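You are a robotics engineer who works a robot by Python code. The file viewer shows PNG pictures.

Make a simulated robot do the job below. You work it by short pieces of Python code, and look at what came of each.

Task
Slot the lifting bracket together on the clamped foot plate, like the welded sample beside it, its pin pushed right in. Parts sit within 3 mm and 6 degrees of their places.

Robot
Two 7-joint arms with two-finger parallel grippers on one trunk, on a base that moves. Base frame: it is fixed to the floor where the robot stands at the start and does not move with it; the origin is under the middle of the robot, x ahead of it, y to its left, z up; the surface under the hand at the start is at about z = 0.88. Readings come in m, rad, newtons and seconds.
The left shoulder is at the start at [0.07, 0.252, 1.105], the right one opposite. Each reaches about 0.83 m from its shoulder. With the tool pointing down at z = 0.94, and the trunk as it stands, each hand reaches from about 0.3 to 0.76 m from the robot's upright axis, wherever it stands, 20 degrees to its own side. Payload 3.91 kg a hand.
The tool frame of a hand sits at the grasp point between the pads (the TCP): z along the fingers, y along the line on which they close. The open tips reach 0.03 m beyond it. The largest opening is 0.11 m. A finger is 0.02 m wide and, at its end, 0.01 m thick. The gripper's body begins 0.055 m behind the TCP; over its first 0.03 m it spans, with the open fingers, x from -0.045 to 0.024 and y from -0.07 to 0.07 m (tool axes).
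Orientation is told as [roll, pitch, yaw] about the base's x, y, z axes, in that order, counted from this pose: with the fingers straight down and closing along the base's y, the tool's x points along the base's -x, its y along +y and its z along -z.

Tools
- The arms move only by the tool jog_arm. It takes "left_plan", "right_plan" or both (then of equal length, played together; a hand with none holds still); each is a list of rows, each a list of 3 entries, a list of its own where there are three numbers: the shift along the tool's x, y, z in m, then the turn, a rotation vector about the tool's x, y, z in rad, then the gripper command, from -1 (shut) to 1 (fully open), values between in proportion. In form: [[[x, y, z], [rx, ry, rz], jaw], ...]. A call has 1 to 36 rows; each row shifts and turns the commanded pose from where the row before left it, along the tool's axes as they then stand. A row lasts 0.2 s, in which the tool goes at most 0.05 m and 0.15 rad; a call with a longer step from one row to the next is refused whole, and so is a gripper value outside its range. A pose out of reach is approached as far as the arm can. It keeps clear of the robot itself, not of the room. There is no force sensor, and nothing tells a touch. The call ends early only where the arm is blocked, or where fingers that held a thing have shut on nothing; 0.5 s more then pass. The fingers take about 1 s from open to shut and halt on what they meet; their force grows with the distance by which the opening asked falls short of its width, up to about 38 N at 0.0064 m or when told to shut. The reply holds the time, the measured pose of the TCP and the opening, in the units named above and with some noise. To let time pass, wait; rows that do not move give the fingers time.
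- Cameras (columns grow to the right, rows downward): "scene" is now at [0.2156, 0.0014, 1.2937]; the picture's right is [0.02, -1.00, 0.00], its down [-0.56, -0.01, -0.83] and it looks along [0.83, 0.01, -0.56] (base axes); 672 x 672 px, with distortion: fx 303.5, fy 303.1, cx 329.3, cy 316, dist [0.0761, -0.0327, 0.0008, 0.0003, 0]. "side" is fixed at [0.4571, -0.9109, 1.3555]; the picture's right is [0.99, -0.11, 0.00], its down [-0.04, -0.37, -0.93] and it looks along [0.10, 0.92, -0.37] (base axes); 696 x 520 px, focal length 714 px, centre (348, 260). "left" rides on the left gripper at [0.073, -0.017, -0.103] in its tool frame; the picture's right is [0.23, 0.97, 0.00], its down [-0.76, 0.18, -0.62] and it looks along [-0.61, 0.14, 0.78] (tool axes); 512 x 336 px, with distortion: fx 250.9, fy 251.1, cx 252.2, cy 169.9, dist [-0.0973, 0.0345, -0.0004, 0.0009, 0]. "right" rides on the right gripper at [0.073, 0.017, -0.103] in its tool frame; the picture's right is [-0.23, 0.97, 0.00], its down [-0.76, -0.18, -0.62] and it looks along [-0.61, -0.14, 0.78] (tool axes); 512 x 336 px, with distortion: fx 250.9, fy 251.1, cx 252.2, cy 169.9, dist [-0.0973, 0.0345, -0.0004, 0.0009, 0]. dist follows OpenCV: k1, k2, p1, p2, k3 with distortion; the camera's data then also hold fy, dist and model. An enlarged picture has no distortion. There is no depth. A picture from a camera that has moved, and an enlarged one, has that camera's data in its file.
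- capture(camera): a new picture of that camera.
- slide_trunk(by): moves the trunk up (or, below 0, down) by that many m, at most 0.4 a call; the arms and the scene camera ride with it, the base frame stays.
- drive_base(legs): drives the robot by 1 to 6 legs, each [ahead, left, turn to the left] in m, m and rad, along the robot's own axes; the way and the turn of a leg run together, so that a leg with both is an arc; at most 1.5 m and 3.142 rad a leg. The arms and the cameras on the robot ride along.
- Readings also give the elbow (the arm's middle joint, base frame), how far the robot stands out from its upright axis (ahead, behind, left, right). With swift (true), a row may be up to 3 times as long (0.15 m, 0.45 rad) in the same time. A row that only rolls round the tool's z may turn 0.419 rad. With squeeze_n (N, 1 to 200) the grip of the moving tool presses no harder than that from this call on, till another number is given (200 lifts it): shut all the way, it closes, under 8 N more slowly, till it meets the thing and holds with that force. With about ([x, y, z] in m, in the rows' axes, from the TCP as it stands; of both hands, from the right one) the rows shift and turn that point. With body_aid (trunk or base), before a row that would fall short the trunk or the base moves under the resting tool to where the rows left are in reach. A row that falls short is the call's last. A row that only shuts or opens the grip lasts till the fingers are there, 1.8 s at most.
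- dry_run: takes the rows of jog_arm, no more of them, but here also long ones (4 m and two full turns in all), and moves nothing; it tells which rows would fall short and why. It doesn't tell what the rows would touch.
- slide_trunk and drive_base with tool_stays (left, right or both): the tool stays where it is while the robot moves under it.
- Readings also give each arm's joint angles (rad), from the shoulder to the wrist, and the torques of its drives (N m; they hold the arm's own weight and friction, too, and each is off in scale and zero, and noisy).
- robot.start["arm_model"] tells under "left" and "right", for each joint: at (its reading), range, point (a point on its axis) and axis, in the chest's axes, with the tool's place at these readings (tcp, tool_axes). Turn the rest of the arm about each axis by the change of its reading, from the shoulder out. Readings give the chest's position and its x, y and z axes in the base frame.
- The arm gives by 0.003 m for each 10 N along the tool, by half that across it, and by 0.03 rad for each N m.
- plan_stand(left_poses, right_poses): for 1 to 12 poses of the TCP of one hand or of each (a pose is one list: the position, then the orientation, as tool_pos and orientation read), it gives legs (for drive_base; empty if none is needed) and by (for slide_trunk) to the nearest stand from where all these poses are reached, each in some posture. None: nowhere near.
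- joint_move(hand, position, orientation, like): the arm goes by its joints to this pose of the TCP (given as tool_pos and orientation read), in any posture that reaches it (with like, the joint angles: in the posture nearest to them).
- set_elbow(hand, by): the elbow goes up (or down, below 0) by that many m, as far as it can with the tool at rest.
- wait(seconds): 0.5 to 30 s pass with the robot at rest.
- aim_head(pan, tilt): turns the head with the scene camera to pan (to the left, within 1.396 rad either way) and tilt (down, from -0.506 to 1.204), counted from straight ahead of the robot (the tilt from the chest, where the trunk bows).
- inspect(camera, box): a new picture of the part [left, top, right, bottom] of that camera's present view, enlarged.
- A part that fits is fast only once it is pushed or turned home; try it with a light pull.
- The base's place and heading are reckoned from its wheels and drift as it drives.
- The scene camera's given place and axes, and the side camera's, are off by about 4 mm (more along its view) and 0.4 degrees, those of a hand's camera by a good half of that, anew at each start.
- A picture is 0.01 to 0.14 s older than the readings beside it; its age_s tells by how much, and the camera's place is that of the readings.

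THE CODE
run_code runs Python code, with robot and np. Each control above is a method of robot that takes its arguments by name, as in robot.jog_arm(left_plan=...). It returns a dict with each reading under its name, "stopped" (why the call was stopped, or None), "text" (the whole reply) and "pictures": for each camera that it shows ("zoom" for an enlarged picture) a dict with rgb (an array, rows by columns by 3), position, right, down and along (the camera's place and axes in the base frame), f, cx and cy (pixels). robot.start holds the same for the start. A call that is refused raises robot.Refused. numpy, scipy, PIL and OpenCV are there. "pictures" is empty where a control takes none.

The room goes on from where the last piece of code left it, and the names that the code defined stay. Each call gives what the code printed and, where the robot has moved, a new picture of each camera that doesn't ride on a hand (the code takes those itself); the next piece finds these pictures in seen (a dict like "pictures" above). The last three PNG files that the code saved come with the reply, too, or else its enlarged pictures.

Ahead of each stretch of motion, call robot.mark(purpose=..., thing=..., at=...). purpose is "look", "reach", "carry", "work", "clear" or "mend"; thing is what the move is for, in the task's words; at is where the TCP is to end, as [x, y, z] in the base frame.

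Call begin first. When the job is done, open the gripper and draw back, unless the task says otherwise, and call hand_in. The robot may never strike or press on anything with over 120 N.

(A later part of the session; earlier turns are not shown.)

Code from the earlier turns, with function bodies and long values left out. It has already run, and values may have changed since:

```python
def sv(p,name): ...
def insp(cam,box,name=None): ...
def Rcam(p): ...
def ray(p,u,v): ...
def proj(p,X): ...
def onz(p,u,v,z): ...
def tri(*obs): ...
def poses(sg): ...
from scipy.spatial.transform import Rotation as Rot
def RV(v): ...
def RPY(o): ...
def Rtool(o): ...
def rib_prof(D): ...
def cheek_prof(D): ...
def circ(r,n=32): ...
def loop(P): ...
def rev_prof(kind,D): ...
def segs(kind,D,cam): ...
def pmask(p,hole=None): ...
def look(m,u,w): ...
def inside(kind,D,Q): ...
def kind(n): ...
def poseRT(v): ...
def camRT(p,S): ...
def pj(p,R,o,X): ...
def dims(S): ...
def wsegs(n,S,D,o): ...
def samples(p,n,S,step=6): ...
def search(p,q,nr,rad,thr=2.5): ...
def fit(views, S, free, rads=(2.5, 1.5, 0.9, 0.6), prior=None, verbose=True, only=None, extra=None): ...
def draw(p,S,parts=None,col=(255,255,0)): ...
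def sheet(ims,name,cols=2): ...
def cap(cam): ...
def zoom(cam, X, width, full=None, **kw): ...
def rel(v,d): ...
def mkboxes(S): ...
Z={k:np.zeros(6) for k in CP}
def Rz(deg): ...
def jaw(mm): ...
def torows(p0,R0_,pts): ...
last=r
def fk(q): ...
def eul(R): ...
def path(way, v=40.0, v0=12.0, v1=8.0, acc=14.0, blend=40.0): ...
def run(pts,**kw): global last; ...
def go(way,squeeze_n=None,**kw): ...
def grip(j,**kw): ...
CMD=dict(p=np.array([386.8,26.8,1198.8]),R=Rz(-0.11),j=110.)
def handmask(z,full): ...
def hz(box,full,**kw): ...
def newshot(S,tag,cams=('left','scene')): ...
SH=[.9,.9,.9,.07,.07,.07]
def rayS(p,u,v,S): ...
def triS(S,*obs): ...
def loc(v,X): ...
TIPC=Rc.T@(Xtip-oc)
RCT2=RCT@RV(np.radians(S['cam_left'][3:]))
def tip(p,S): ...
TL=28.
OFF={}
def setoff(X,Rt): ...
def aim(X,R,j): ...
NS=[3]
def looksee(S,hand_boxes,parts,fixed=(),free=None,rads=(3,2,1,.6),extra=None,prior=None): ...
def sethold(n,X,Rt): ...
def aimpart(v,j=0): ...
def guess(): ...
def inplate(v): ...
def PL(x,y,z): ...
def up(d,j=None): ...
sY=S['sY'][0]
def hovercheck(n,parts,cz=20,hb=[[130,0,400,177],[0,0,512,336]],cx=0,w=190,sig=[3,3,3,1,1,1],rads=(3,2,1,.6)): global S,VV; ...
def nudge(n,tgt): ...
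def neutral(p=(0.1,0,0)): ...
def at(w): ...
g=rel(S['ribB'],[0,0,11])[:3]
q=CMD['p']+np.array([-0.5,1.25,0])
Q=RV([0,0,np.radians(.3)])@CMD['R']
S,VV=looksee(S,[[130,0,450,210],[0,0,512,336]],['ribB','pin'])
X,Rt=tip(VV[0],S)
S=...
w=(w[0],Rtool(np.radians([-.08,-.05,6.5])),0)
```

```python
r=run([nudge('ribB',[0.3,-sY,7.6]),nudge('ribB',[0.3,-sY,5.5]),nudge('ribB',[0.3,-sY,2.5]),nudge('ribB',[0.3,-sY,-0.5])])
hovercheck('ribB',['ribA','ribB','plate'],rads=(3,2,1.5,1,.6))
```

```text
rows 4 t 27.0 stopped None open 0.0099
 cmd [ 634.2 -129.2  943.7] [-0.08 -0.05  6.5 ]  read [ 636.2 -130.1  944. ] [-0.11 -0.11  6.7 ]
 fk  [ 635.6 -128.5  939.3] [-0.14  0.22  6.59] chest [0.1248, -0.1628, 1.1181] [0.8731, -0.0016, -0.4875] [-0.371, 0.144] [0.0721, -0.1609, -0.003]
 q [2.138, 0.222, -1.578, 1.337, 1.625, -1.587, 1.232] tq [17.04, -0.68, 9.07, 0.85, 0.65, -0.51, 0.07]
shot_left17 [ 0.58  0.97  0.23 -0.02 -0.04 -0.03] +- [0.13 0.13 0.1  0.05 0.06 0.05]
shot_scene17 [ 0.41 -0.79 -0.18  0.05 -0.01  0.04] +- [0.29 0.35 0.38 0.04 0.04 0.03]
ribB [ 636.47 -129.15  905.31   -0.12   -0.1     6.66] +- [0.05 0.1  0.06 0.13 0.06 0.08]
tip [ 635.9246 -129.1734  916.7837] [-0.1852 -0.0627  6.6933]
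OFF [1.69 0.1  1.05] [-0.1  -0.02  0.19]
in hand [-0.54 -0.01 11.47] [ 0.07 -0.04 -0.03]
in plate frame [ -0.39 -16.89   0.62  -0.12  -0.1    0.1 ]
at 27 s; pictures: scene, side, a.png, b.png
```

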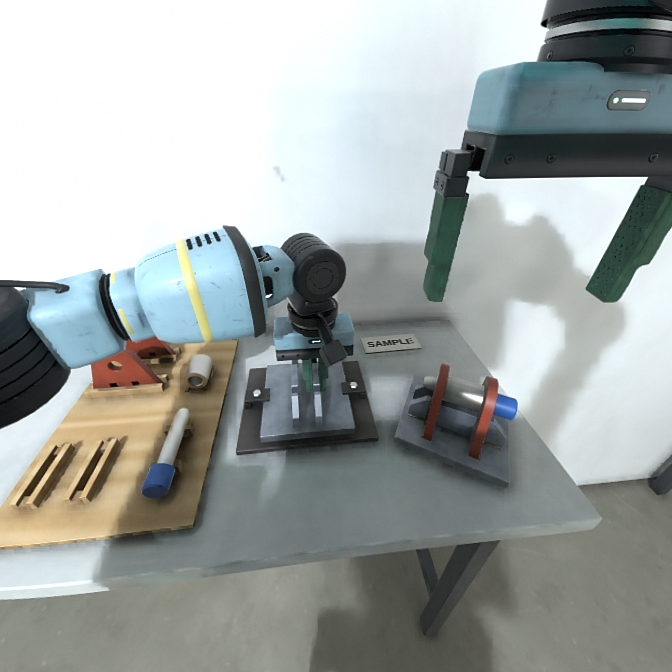

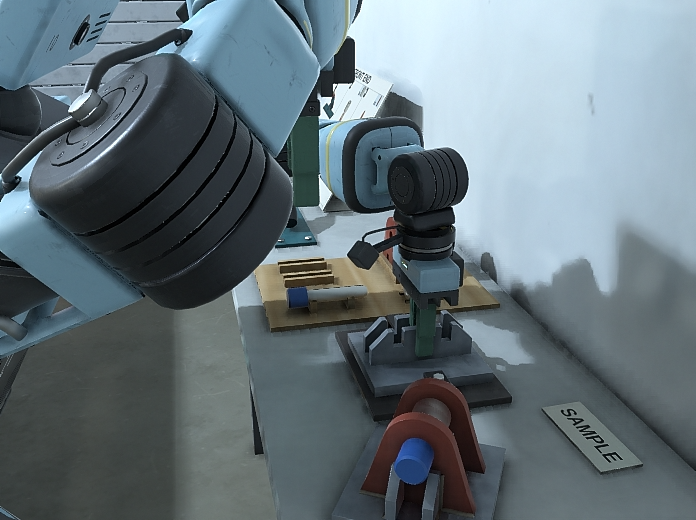

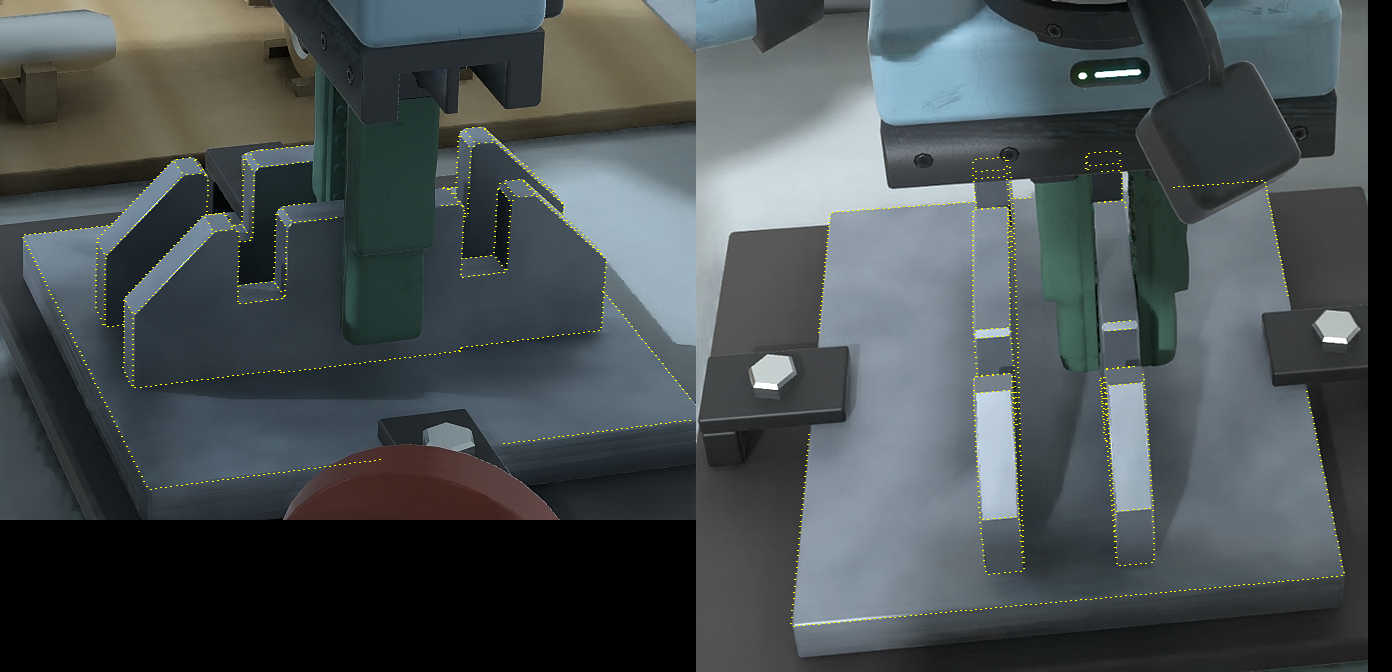

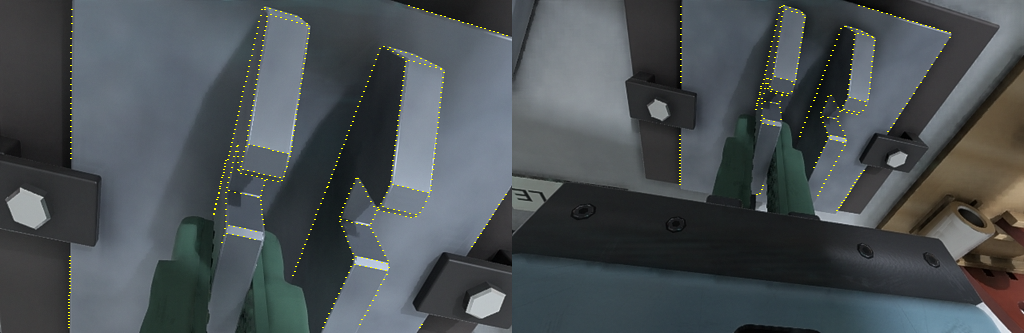

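```python
ex=poseRT(S['plate'])[0][:,0];ey=poseRT(S['plate'])[0][:,1]
q=CMD['p']+ex*0.9+[0,0,.4]
r=run([(q,CMD['R'],0)])
hovercheck('ribB',['ribA','ribB','plate'],rads=(1.5,1,.6))
robot.mark(purpose='clear',thing='second rib',at=at(up(60)))
grip(17)
OFF['p']=np.array([1.3,-.8,0.4]);OFF['R']=np.eye(3)
RC=Rz(6.65-90)
g=rel(S['ck1'],[0,0,56])[:3]
robot.mark(purpose='reach',thing='first cheek plate',at=at(aim(g,RC,0)))
pts=path([up(66),aim(g+[0,0,68],RC,38),aim(g,RC,32)],blend=24)
d=robot.dry_run(left_plan=torows(CMD['p'],CMD['R'],pts));print(d['text'])
if 'every row is in reach' in d['text']:
    r=run(pts)
    S,VV=looksee(S,[[100,0,420,210],[0,0,512,336]],['ck1','ck2'],fixed=[('side',[700,200,950],200,None)])
    X,Rt=tip(VV[0],S);print('tip',X,eul(Rt),loc(S['ck1'],X));setoff(X,Rt)
    sheet([draw(p,S) for p in VV],'a.png')
```

```text
rows 1 t 27.3 stopped None open 0.0099
 cmd [ 635.1 -129.1  944.1] [-0.08 -0.05  6.5 ]  read [ 636.2 -130.1  944. ] [-0.11  0.    6.7 ]
 fk  [ 636.1 -128.   939.4] [-0.09  0.24  6.71] chest [0.1247, -0.1627, 1.1181] [0.8731, -0.0016, -0.4875] [-0.371, 0.144] [0.072, -0.1608, -0.003]
 q [2.138, 0.222, -1.578, 1.335, 1.625, -1.588, 1.232] tq [17.67, -1.68, 9.1, 0.88, 0.65, -0.29, 0.12]
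shot_left18 [ 0.69  1.14  0.2  -0.01 -0.02 -0.01] +- [0.13 0.13 0.1  0.05 0.06 0.05]
shot_scene18 [ 0.39 -0.71 -0.22  0.03 -0.01  0.04] +- [0.29 0.35 0.38 0.04 0.04 0.03]
ribB [ 636.45 -128.99  905.23   -0.01   -0.01    6.67] +- [0.05 0.09 0.06 0.12 0.06 0.08]
tip [ 635.9214 -129.0309  916.7264] [-0.1101 -0.022   6.7031]
OFF [0.82 0.1  0.6 ] [-0.03  0.02  0.2 ]
in hand [-0.52 -0.   11.49] [ 0.1   0.01 -0.04]
in plate frame [ -0.4  -16.73   0.54  -0.01  -0.01   0.11]
rows 1 t 28.3 stopped None open 0.017
 cmd [ 635.1 -129.1  944.1] [-0.08 -0.05  6.5 ]  read [ 635.5 -130.7  945.4] [-0.11  0.    6.7 ]
 fk  [ 635.2 -128.3  938.4] [-0.07  0.36  6.71] chest [0.1242, -0.1627, 1.1181] [0.8734, -0.0016, -0.4871] [-0.371, 0.144] [0.072, -0.1608, -0.003]
 q [2.136, 0.222, -1.578, 1.337, 1.625, -1.588, 1.234] tq [16.2, -0.48, 8.04, 0.17, 0.16, -0.04, 0.11]
every row is in reach
rows 18 t 32.3 stopped None open 0.0327
 cmd [658.3 198.1 972.3] [  0.     0.   -83.35]  read [659.  196.5 971.8] [ -0.34  -0.06 -83.65]
 fk  [659.6 198.8 968.3] [ -0.42  -0.09 -83.57] chest [0.1243, -0.1627, 1.1176] [0.8731, -0.0016, -0.4876] [-0.371, 0.144] [0.072, -0.1608, -0.003]
 q [2.14, 0.867, -1.496, 1.386, 1.59, -1.698, -0.935] tq [14.18, -2.0, 8.32, 0.51, 0.09, 0.02, 0.06]
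shot_left19 [ 2.84  0.05  0.2  -0.01 -0.03  0.06] +- [0.15 0.22 0.19 0.07 0.06 0.06]
tip [659.2338 199.2574 945.2466] [ -0.2814  -0.075  -83.5147] [-0.1173  1.9625 56.5682]
OFF [1.09 1.19 0.97] [-0.11  0.27 -0.16]
at 32 s; pictures: scene, side, b.png, a.png
```

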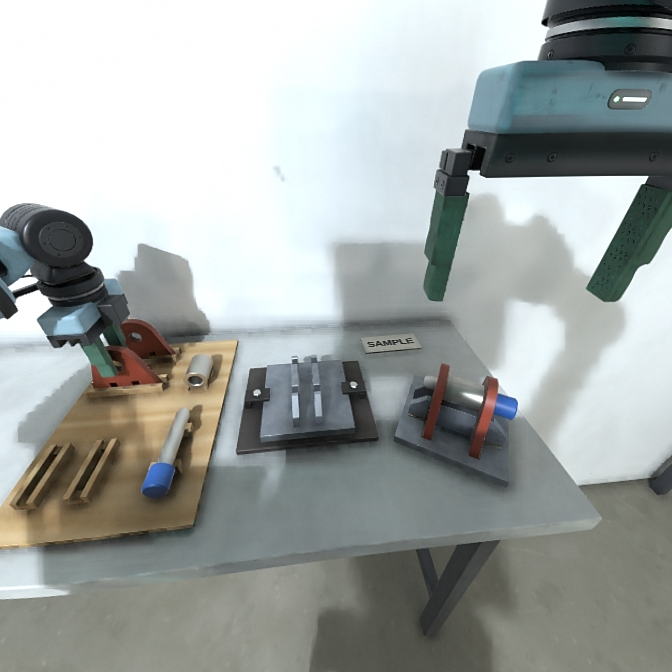

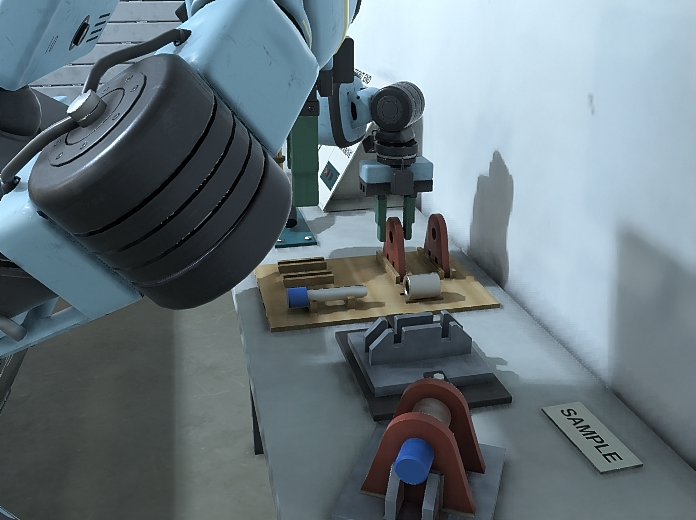

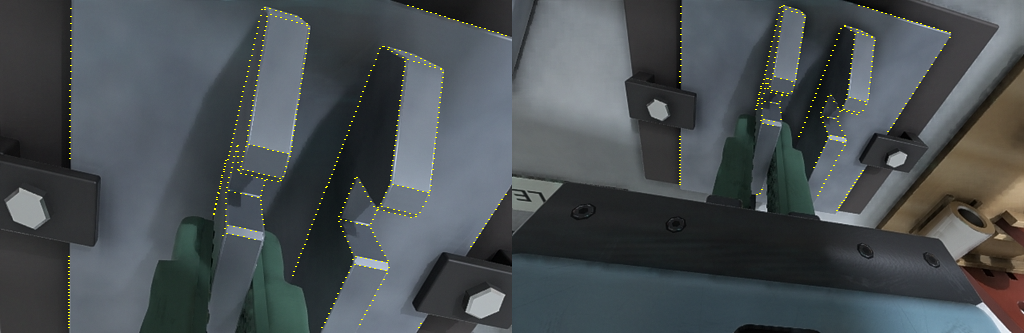

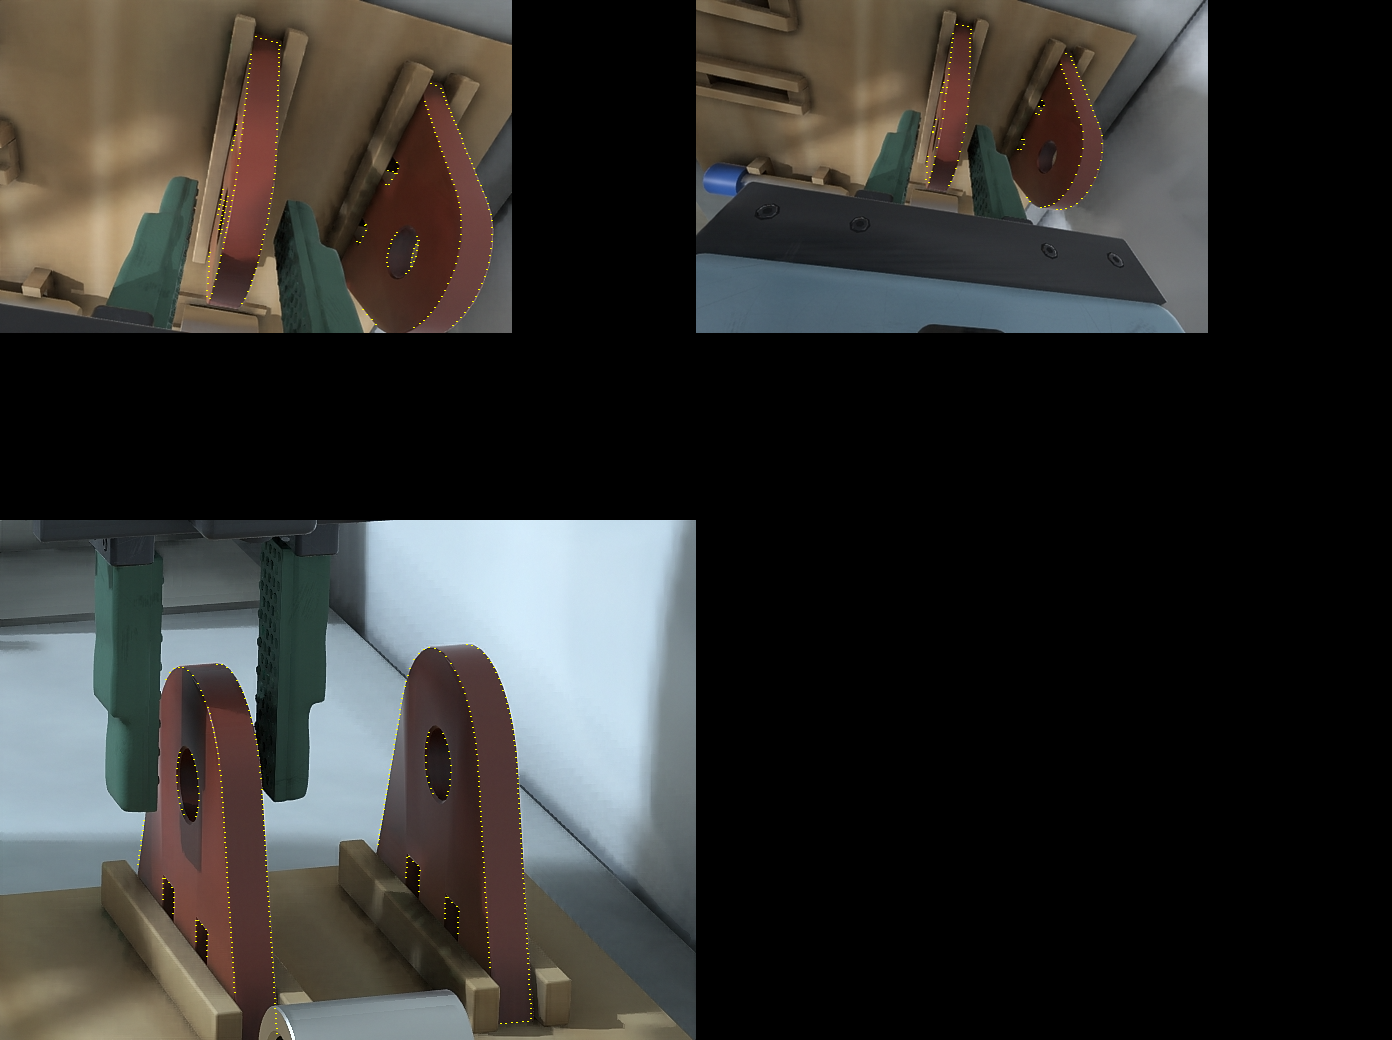

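```python
def asmcheck(parts,free,cz=20,w=190,rads=(1.5,1,.6)):
    global S,VA
    NS[0]+=1;tag=str(NS[0]);newshot(S,tag)
    VA=[zoom('side',PL(0,0,cz)[:3],w,parts=parts),zoom('scene',PL(0,0,cz-5)[:3],w,parts=parts,shot='scene'+tag)]
    S=fit(VA,S,{'shot_scene'+tag:SH,**{n:[1,1,1,0 if n in('tube','pin') else 1,1,1] for n in free}},rads=rads,prior=Z,verbose=False)
    for n in free: print(n,inplate(S[n]))
asmcheck(['plate','ribA','ribB'],['ribA','ribB'])
q=CMD['p']-ey*1.5
run([(q,CMD['R'],18),(q,CMD['R'],0),(q,CMD['R'],0)])
S,VV=looksee(S,[[100,0,420,210],[0,0,512,336]],['ck1','ck2'],fixed=[('side',[700,200,950],200,None)],free={'ck1':[1,1,0,0,1,1]})
X,Rt=tip(VV[0],S);print('tip',X,eul(Rt),loc(S['ck1'],X));setoff(X,Rt);sethold('ck1',X,Rt)
xN=(S['ra'][0]+S['rb'][0])/2;print(xN)
if 0.009<last['left_gripper_width']<0.013:
    OFF['p']=np.array([2,0.5,0.3]);OFF['R']=np.eye(3)
    robot.mark(purpose='carry',thing='first cheek plate',at=at(aimpart(PL(xN,0,0))))
    pts=path([up(70),aimpart(PL(xN,0,66)),aimpart(PL(xN,0,48.5))],blend=22,v=32)
    d=robot.dry_run(left_plan=torows(CMD['p'],CMD['R'],pts));print(d['text'])
    if 'every row is in reach' in d['text']:
        r=run(pts)
        if not r['stopped']: hovercheck('ck1',['ribA','ribB','plate','ck1'],cz=50,w=230)
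```

```text
ribA [ 0.65 16.53  0.39 -0.07 -0.02 -0.09]
ribB [ -0.36 -16.66   0.47   0.16  -0.08   0.04]
rows 3 t 33.2 stopped None open 0.0119
 cmd [658.5 196.6 972.3] [  0.     0.   -83.35]  read [658.8 197.1 972.3] [ -0.34  -0.06 -83.54]
 fk  [659.7 198.2 968.3] [ -0.42  -0.09 -83.45] chest [0.1244, -0.1627, 1.1176] [0.873, -0.0016, -0.4877] [-0.371, 0.144] [0.072, -0.1608, -0.003]
 q [2.14, 0.866, -1.496, 1.386, 1.59, -1.698, -0.932] tq [15.2, -1.66, 8.77, 0.63, 0.16, -0.02, 0.08]
shot_left21 [ 3.2   0.39  0.04 -0.01 -0.04  0.02] +- [0.23 0.23 0.23 0.07 0.06 0.07]
ck1 [659.52 197.92 888.68   0.     0.33   6.72] +- [0.11 0.25 0.   0.   0.11 0.1 ]
tip [659.716  198.1449 945.4962] [ -0.2394  -0.0794 -83.4077] [-0.1075  0.2004 56.8182]
OFF [1.38 1.56 1.22] [-0.11  0.23 -0.06]
in hand [-0.12  0.02 56.82] [ 0.08  0.09 90.12]
31.014996383629352
every row is in reach
rows 15 t 36.6 stopped None open 0.0119
 cmd [ 663.6 -109.1 1037.7] [  0.09  -0.08 -83.57]  read [ 665.4 -105.5 1037. ] [  0.23  -0.17 -83.48]
 fk  [ 665.3 -105.8 1033.5] [ -0.08  -0.09 -83.5 ] chest [0.1252, -0.1625, 1.1173] [0.8725, -0.0016, -0.4887] [-0.371, 0.144] [0.072, -0.1608, -0.003]
 q [2.244, 0.195, -1.457, 1.148, 1.658, -1.766, -0.485] tq [19.5, -0.73, 9.24, -0.1, 0.19, -0.06, 0.1]
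shot_left22 [ 3.11  0.32 -0.32  0.05 -0.02 -0.1 ] +- [0.2  0.22 0.2  0.06 0.05 0.05]
shot_scene22 [ 0.27 -0.45  0.11  0.03  0.01 -0.  ] +- [0.29 0.36 0.36 0.04 0.04 0.03]
ck1 [ 666.12 -106.25  953.43    0.03   -0.4     6.67] +- [0.06 0.09 0.12 0.11 0.08 0.08]
tip [ 665.734  -105.38   1009.6932] [  0.1158  -0.0435 -83.4746]
OFF [ 2.1   3.7  -0.02] [ 0.04 -0.02  0.09]
in hand [-0.87  0.17 56.26] [ 0.07 -0.28 90.15]
in plate frame [31.68  2.48 48.74  0.03 -0.4   0.12]
at 37 s; pictures: scene, side, a.png, b.png
```

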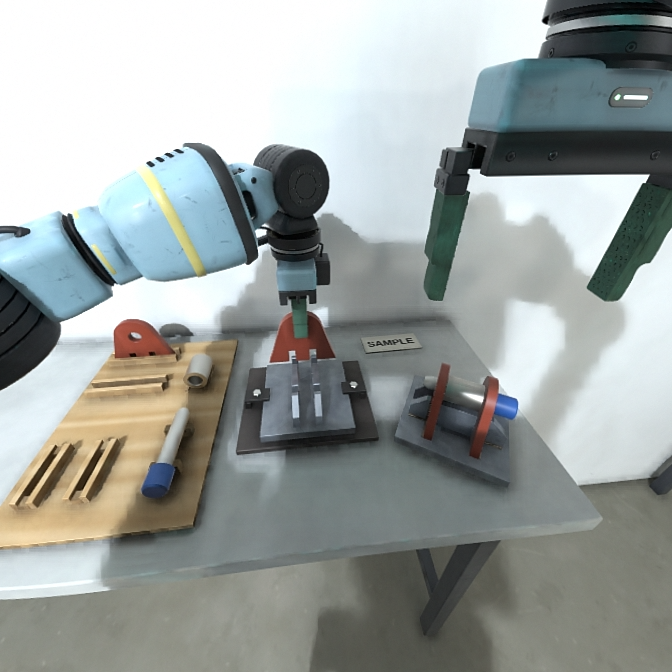

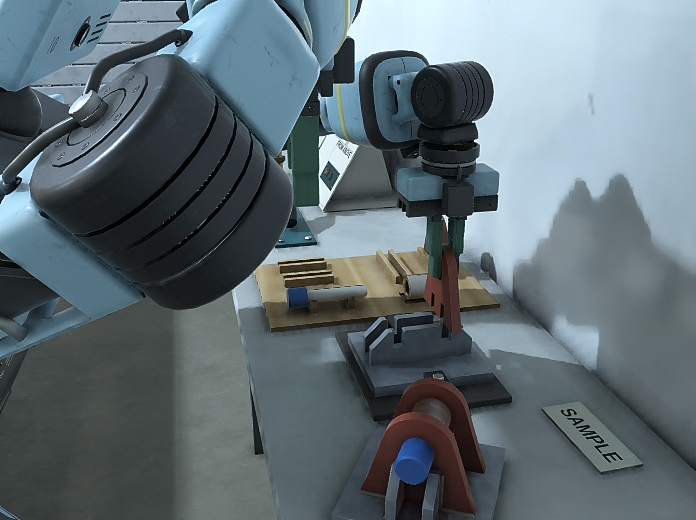

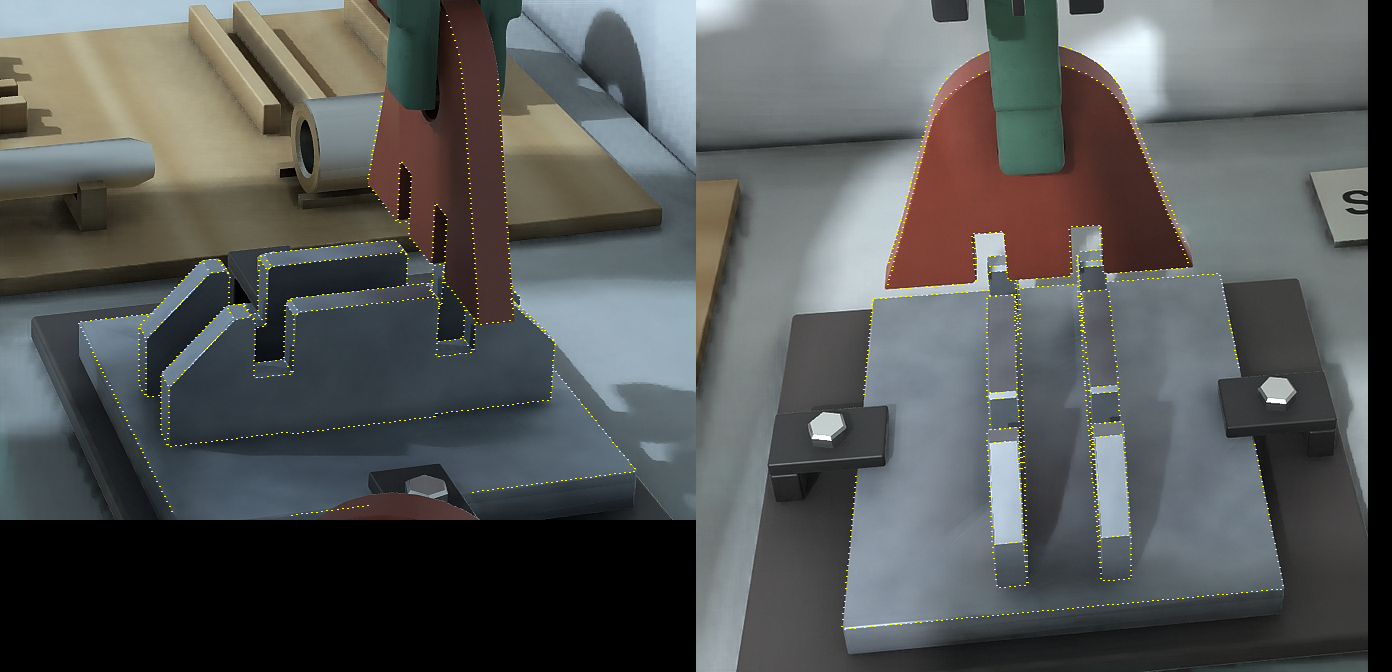

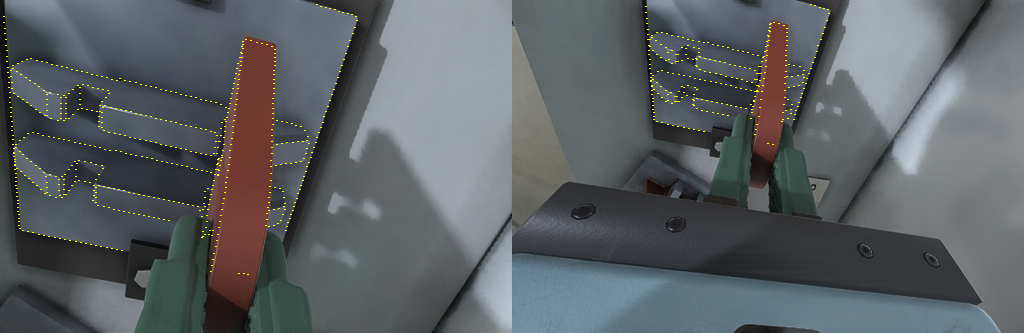

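```python
S=fit(VV,S,{'ck1':[1,1,1,1,1,1],'cW':1,'chb':2,'chc':1,'chh':1,'csd':1,'cR':.5,'csa':.3,'csb':.3,'cT':.2},rads=(1.2,.8,.6));print(inplate(S['ck1']))
X,Rt=tip(VV[0],S);sethold('ck1',X,Rt)
w=nudge('ck1',[xN+.15,0.1,24.5]);w=(w[0],RV([0,0,np.radians(-.35)])@w[1],0)
r=go([w],v=14)
hovercheck('ck1',['ribA','ribB','plate','ck1'],cz=45,w=215,rads=(2,1.5,1,.6))
```

```text
ck1 [ 666.07 -106.27  953.71    0.06   -0.29    6.65] +- [0.06 0.07 0.11 0.1  0.07 0.06]
{'cW': 54.55, 'chb': -1.03, 'chc': 58.38, 'chh': 59.25, 'csd': 22.48, 'cR': 33.83, 'csa': 11.45, 'csb': 22.48, 'cT': 11.6}
[31.62  2.46 49.02  0.06 -0.29  0.09]
in hand [-0.88  0.12 55.98] [ 0.1  -0.17 90.12]
rows 3 t 37.7 stopped None open 0.0119
 cmd [ 663.4 -111.5 1013.2] [  0.09  -0.08 -83.92]  read [ 665.5 -110.4 1011.8] [ -0.29   0.23 -84.05]
 fk  [ 663.9 -110.2 1015. ] [ -0.18   0.11 -84.13] chest [0.1261, -0.1616, 1.1128] [0.87, -0.0016, -0.4931] [-0.371, 0.144] [0.072, -0.1608, -0.003]
 q [2.229, 0.194, -1.492, 1.166, 1.662, -1.728, -0.482] tq [20.08, -0.56, 9.96, 0.51, 0.31, 0.42, 0.18]
shot_left23 [ 1.3   2.17 -1.24 -0.07  0.02 -0.06] +- [0.19 0.2  0.19 0.06 0.05 0.05]
shot_scene23 [ 0.21  1.34 -0.3  -0.12 -0.01 -0.06] +- [0.34 0.4  0.4  0.05 0.05 0.04]
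ck1 [ 664.97 -109.89  928.34    0.1     0.12    6.02] +- [0.07 0.09 0.13 0.11 0.08 0.07]
tip [ 664.9591 -108.5312  984.5037] [ -0.2832  -0.0788 -84.0235]
OFF [ 1.7   2.99 -0.69] [-0.04  0.37 -0.1 ]
in hand [-1.28  0.14 56.16] [ 0.18 -0.16 90.05]
in plate frame [30.11 -1.01 23.65  0.1   0.12 -0.53]
at 38 s; pictures: scene, side, a.png, b.png
```

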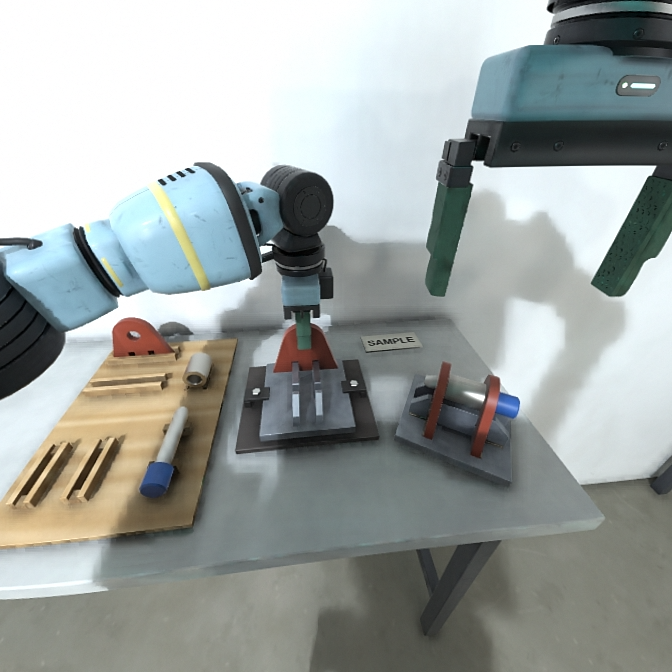

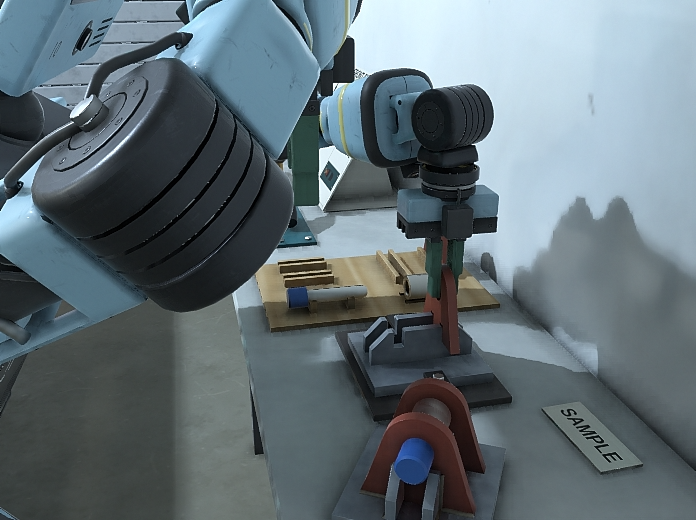

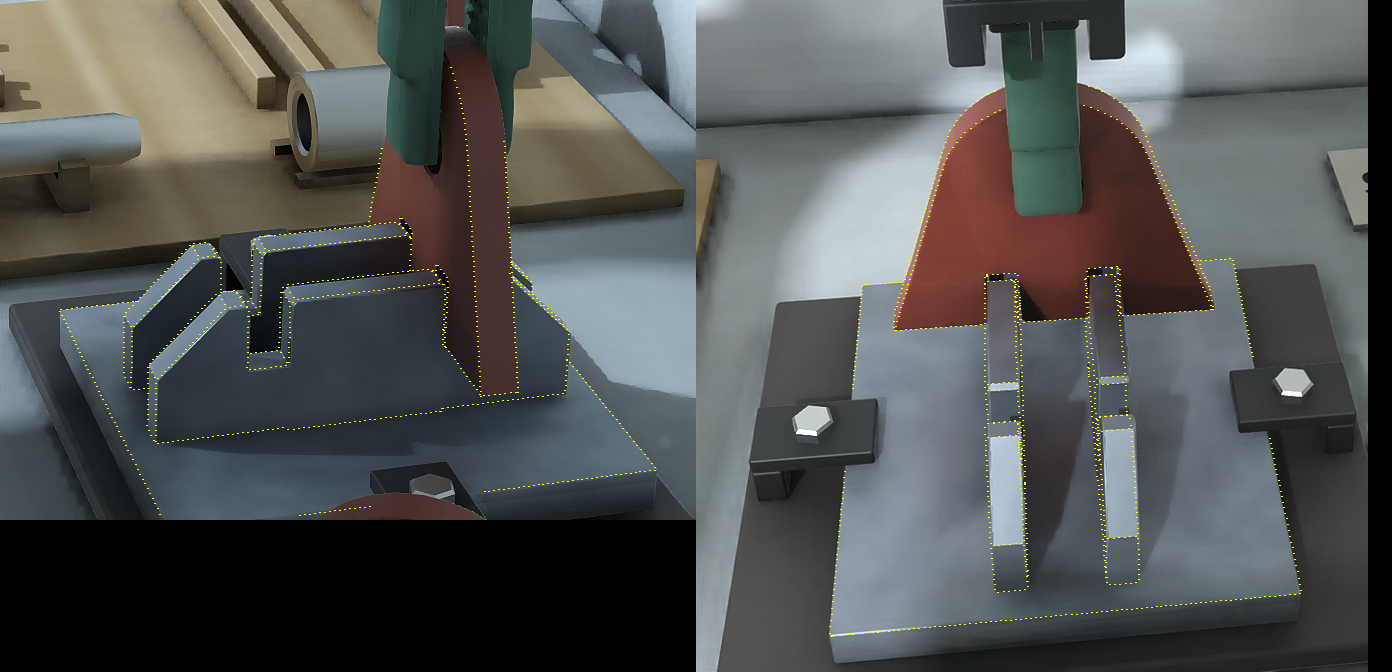

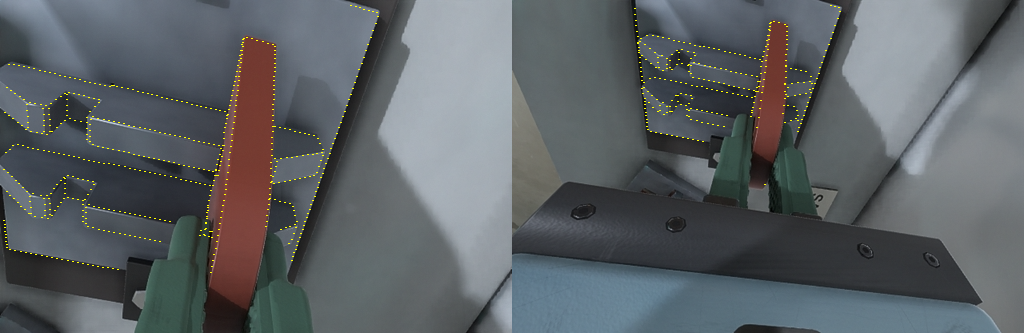

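```python
S['chb'][0]=0.01;S['cW'][0]=54.2
r=run([nudge('ck1',[xN+.0,-0.2,23.0])])
hovercheck('ck1',['ribA','ribB','plate','ck1'],cz=45,w=215,rads=(1.5,1,.6))
S=fit(VV,S,{'ribA':[1,1,1,1,1,1],'ribB':[1,1,1,1,1,1]},rads=(1,.6),verbose=False);print(inplate(S['ribA']),inplate(S['ribB']))
```

```text
rows 1 t 38.2 stopped None open 0.0119
 cmd [ 664.2 -110.6 1012.5] [  0.09  -0.08 -83.92]  read [ 665.7 -110.  1012.2] [ -0.29   0.11 -84.17]
 fk  [ 664.5 -109.6 1015.4] [ -0.19   0.03 -84.03] chest [0.1258, -0.1616, 1.113] [0.8702, -0.0017, -0.4928] [-0.371, 0.144] [0.072, -0.1608, -0.003]
 q [2.229, 0.195, -1.491, 1.164, 1.662, -1.728, -0.483] tq [19.49, -0.14, 9.77, 0.35, 0.24, 0.34, 0.09]
shot_left24 [ 0.56 -1.38 -1.92  0.01 -0.05  0.03] +- [0.22 0.21 0.24 0.06 0.06 0.05]
shot_scene24 [ 0.18  0.07 -0.04 -0.03 -0.   -0.02] +- [0.33 0.36 0.37 0.04 0.05 0.03]
ck1 [ 665.16 -109.68  928.56    0.15    0.13    5.9 ] +- [0.08 0.08 0.12 0.11 0.09 0.08]
tip [ 663.219  -109.7165  982.4626] [ -0.2154   0.0678 -83.9576]
OFF [-0.87  0.82 -2.08] [ 0.11  0.32 -0.04]
in hand [-0.23  2.13 53.9 ] [ 0.08 -0.09 89.86]
in plate frame [30.33 -0.81 23.86  0.15  0.13 -0.65]
[ 0.46 16.58  0.43 -0.16 -0.01  0.08] [ -0.31 -16.78   0.42   0.43  -0.02  -0.1 ]
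at 38 s; pictures: scene, side, a.png, b.png
```

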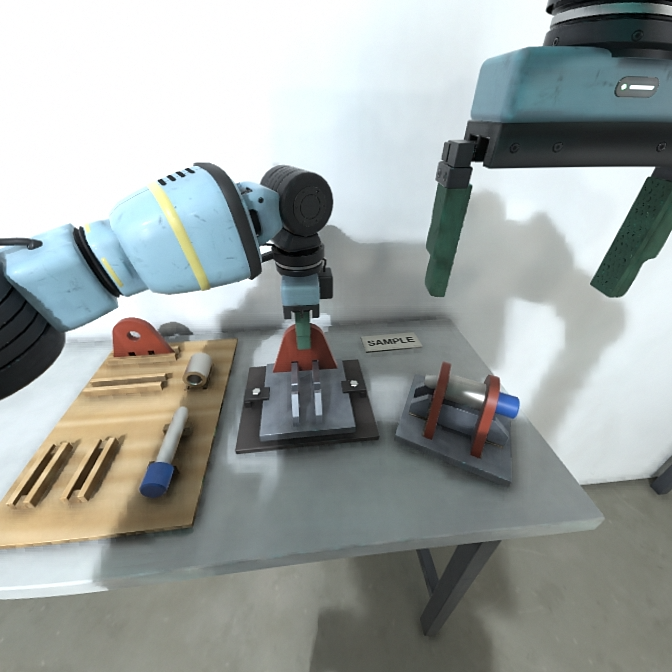

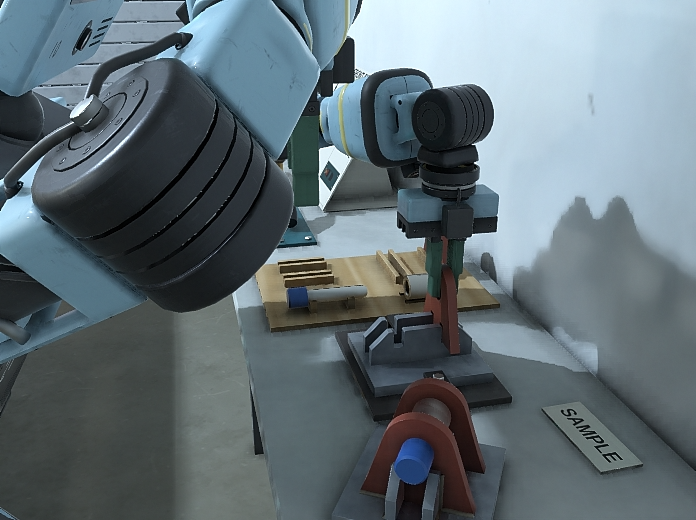

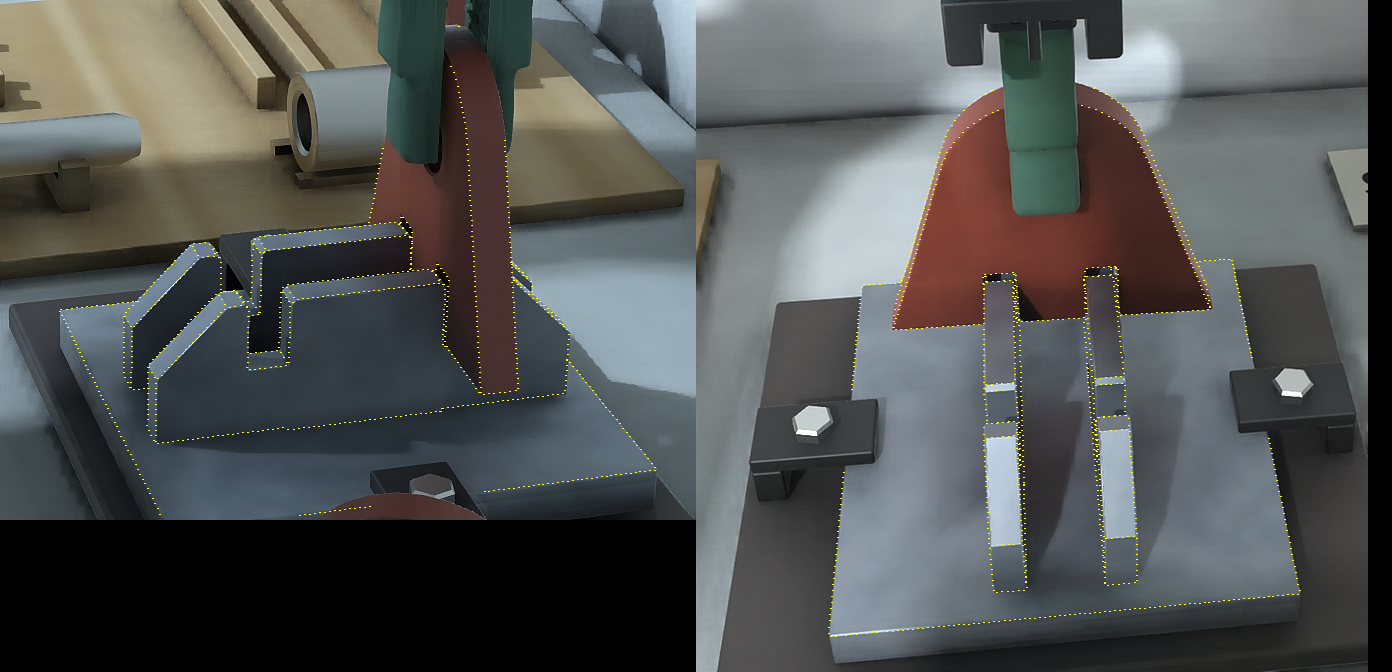

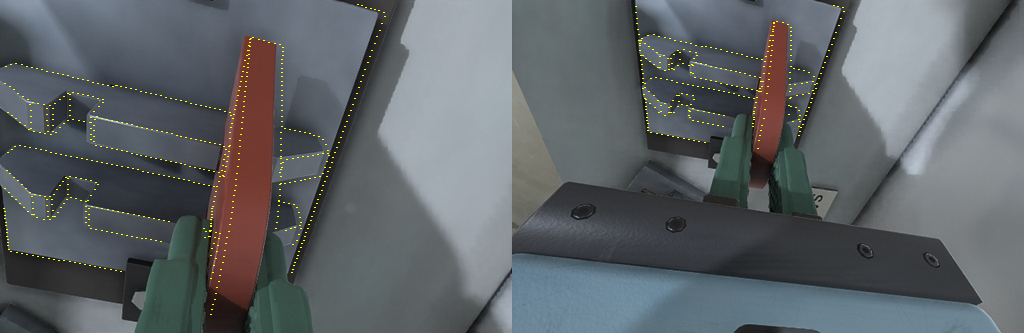

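```python
def initshot(S,p,X,Rt):
    k='shot_'+p['shot'];S[k]=np.zeros(6);R,o=camRT(p,S);Rc=Rt@RCT2
    S[k]=np.r_[X-Rc@TIPC-o,Rot.from_matrix(Rc@R.T).as_rotvec(degrees=True)]
SHL=[2,2,2,.1,.1,.1]
def looksee(S,hand_boxes,parts,fixed=(),free=None,rads=(3,2,1,.6),extra=None,prior=None,pred=False):
    NS[0]+=1;tag=str(NS[0]);newshot(S,tag);H=cap('left')
    V=[hz(bx,H,parts=parts,shot='left'+tag,name='h%d'%i) for i,bx in enumerate(hand_boxes)]
    V+=[zoom(c,X,w,parts=ps or parts,name=c,**({'shot':'scene'+tag} if c=='scene' else {})) for c,X,w,ps in fixed]
    if rads[0]<3:
        Rt=OFF['R']@CMD['R'];initshot(S,V[0],CMD['p']+OFF['p']+Rt[:,2]*TL,Rt)
    fr_={'shot_left'+tag:SHL}
    if any(f[0]=='scene' for f in fixed): fr_['shot_scene'+tag]=SH
    S=fit(V,S,{**fr_,**(free or {})},rads=rads,prior={**Z,**(prior or {})},extra=extra)
    return S,V
initshot(S,VV[0],np.array([665.4,-108,984.7]),Rtool(np.radians([-.28,-.1,-84.0])))
S=fit(VV,S,{'shot_left24':SHL,'shot_scene24':SH,'ck1':[3,3,3,1,1,1]},rads=(2,1.5,1,.6),prior=Z)
X,Rt=tip(VV[0],S);setoff(X,Rt);sethold('ck1',X,Rt);print(inplate(S['ck1']))
S=fit(VV,S,{'ribA':[1,1,1,1,1,1],'ribB':[1,1,1,1,1,1]},rads=(1,.6),verbose=False);print(inplate(S['ribA']),inplate(S['ribB']))
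sheet([draw(p,S) for p in VV[:2]],'b.png')
```

```text
shot_left24 [ 2.87 -0.54  0.25  0.03  0.07 -0.05] +- [0.23 0.23 0.18 0.07 0.06 0.05]
shot_scene24 [ 0.18 -0.09  0.06 -0.03  0.01 -0.  ] +- [0.33 0.35 0.37 0.04 0.05 0.03]
ck1 [ 665.01 -109.71  928.65    0.15    0.17    6.02] +- [0.06 0.08 0.12 0.11 0.08 0.07]
OFF [1.14 1.67 0.01] [ 0.13  0.44 -0.11]
in hand [-0.93  0.07 55.9 ] [ 0.05 -0.16 90.05]
[30.18 -0.83 23.96  0.15  0.17 -0.54]
[ 0.55 16.63  0.41 -0.07 -0.09  0.01] [ -0.29 -16.84   0.47   0.51  -0.05  -0.15]
at 38 s; pictures: b.png
```

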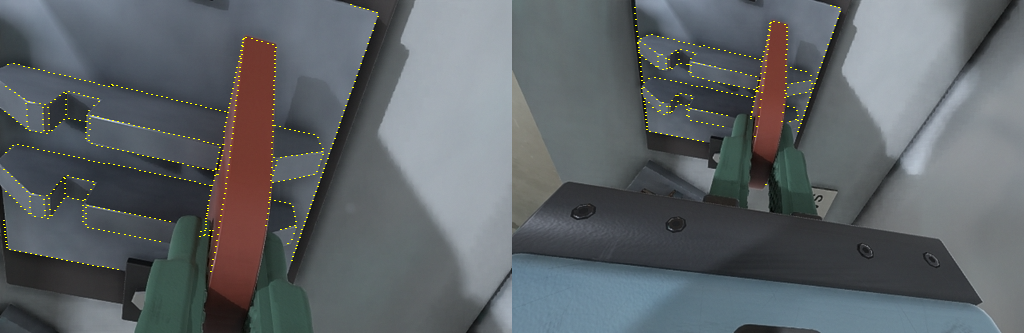

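```python
q=CMD['p']+ex*.55+ey*.45
r=run([(q+[0,0,-.6],CMD['R'],0),(q+[0,0,-2.0],CMD['R'],0),(q+[0,0,-4.0],CMD['R'],0)])
hovercheck('ck1',['ribA','ribB','plate','ck1'],cz=45,w=215,rads=(2.9,2,1.5,1,.6))
S=fit(VV,S,{'ribA':[1,1,1,1,1,1],'ribB':[1,1,1,1,1,1]},rads=(1,.6),verbose=False);print(inplate(S['ribA']),inplate(S['ribB']))
```

```text
rows 3 t 39.1 stopped None open 0.0119
 cmd [ 664.7 -110.  1008.5] [  0.09  -0.08 -83.92]  read [ 666.1 -109.4 1008. ] [ -0.23  -0.11 -84.22]
 fk  [ 665.1 -108.9 1010.7] [ -0.19  -0.1  -84.15] chest [0.1258, -0.1618, 1.113] [0.8702, -0.0017, -0.4928] [-0.371, 0.144] [0.072, -0.1608, -0.003]
 q [2.22, 0.199, -1.491, 1.169, 1.656, -1.721, -0.485] tq [19.26, 0.19, 8.97, -0.34, 0.07, -0.07, 0.12]
shot_left25 [ 2.05 -1.04  0.22  0.07  0.09 -0.07] +- [0.23 0.23 0.19 0.07 0.06 0.05]
shot_scene25 [ 0.15 -0.76  0.18  0.04  0.01  0.01] +- [0.33 0.36 0.37 0.04 0.05 0.03]
ck1 [ 665.82 -109.47  924.89   -0.06    0.13    5.98] +- [0.07 0.09 0.12 0.11 0.08 0.07]
tip [ 665.9383 -108.428   980.8141] [ -0.2634  -0.0284 -84.0299]
OFF [1.38 1.65 0.27] [ 0.01  0.36 -0.11]
in hand [-1.    0.03 55.93] [-0.03 -0.14 90.01]
in plate frame [31.01 -0.69 20.19 -0.06  0.13 -0.58]
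[ 0.52 16.57  0.48 -0.16 -0.07  0.04] [ -0.33 -17.04   0.47  -0.09  -0.05  -0.22]
at 39 s; pictures: scene, side, a.png, b.png
```

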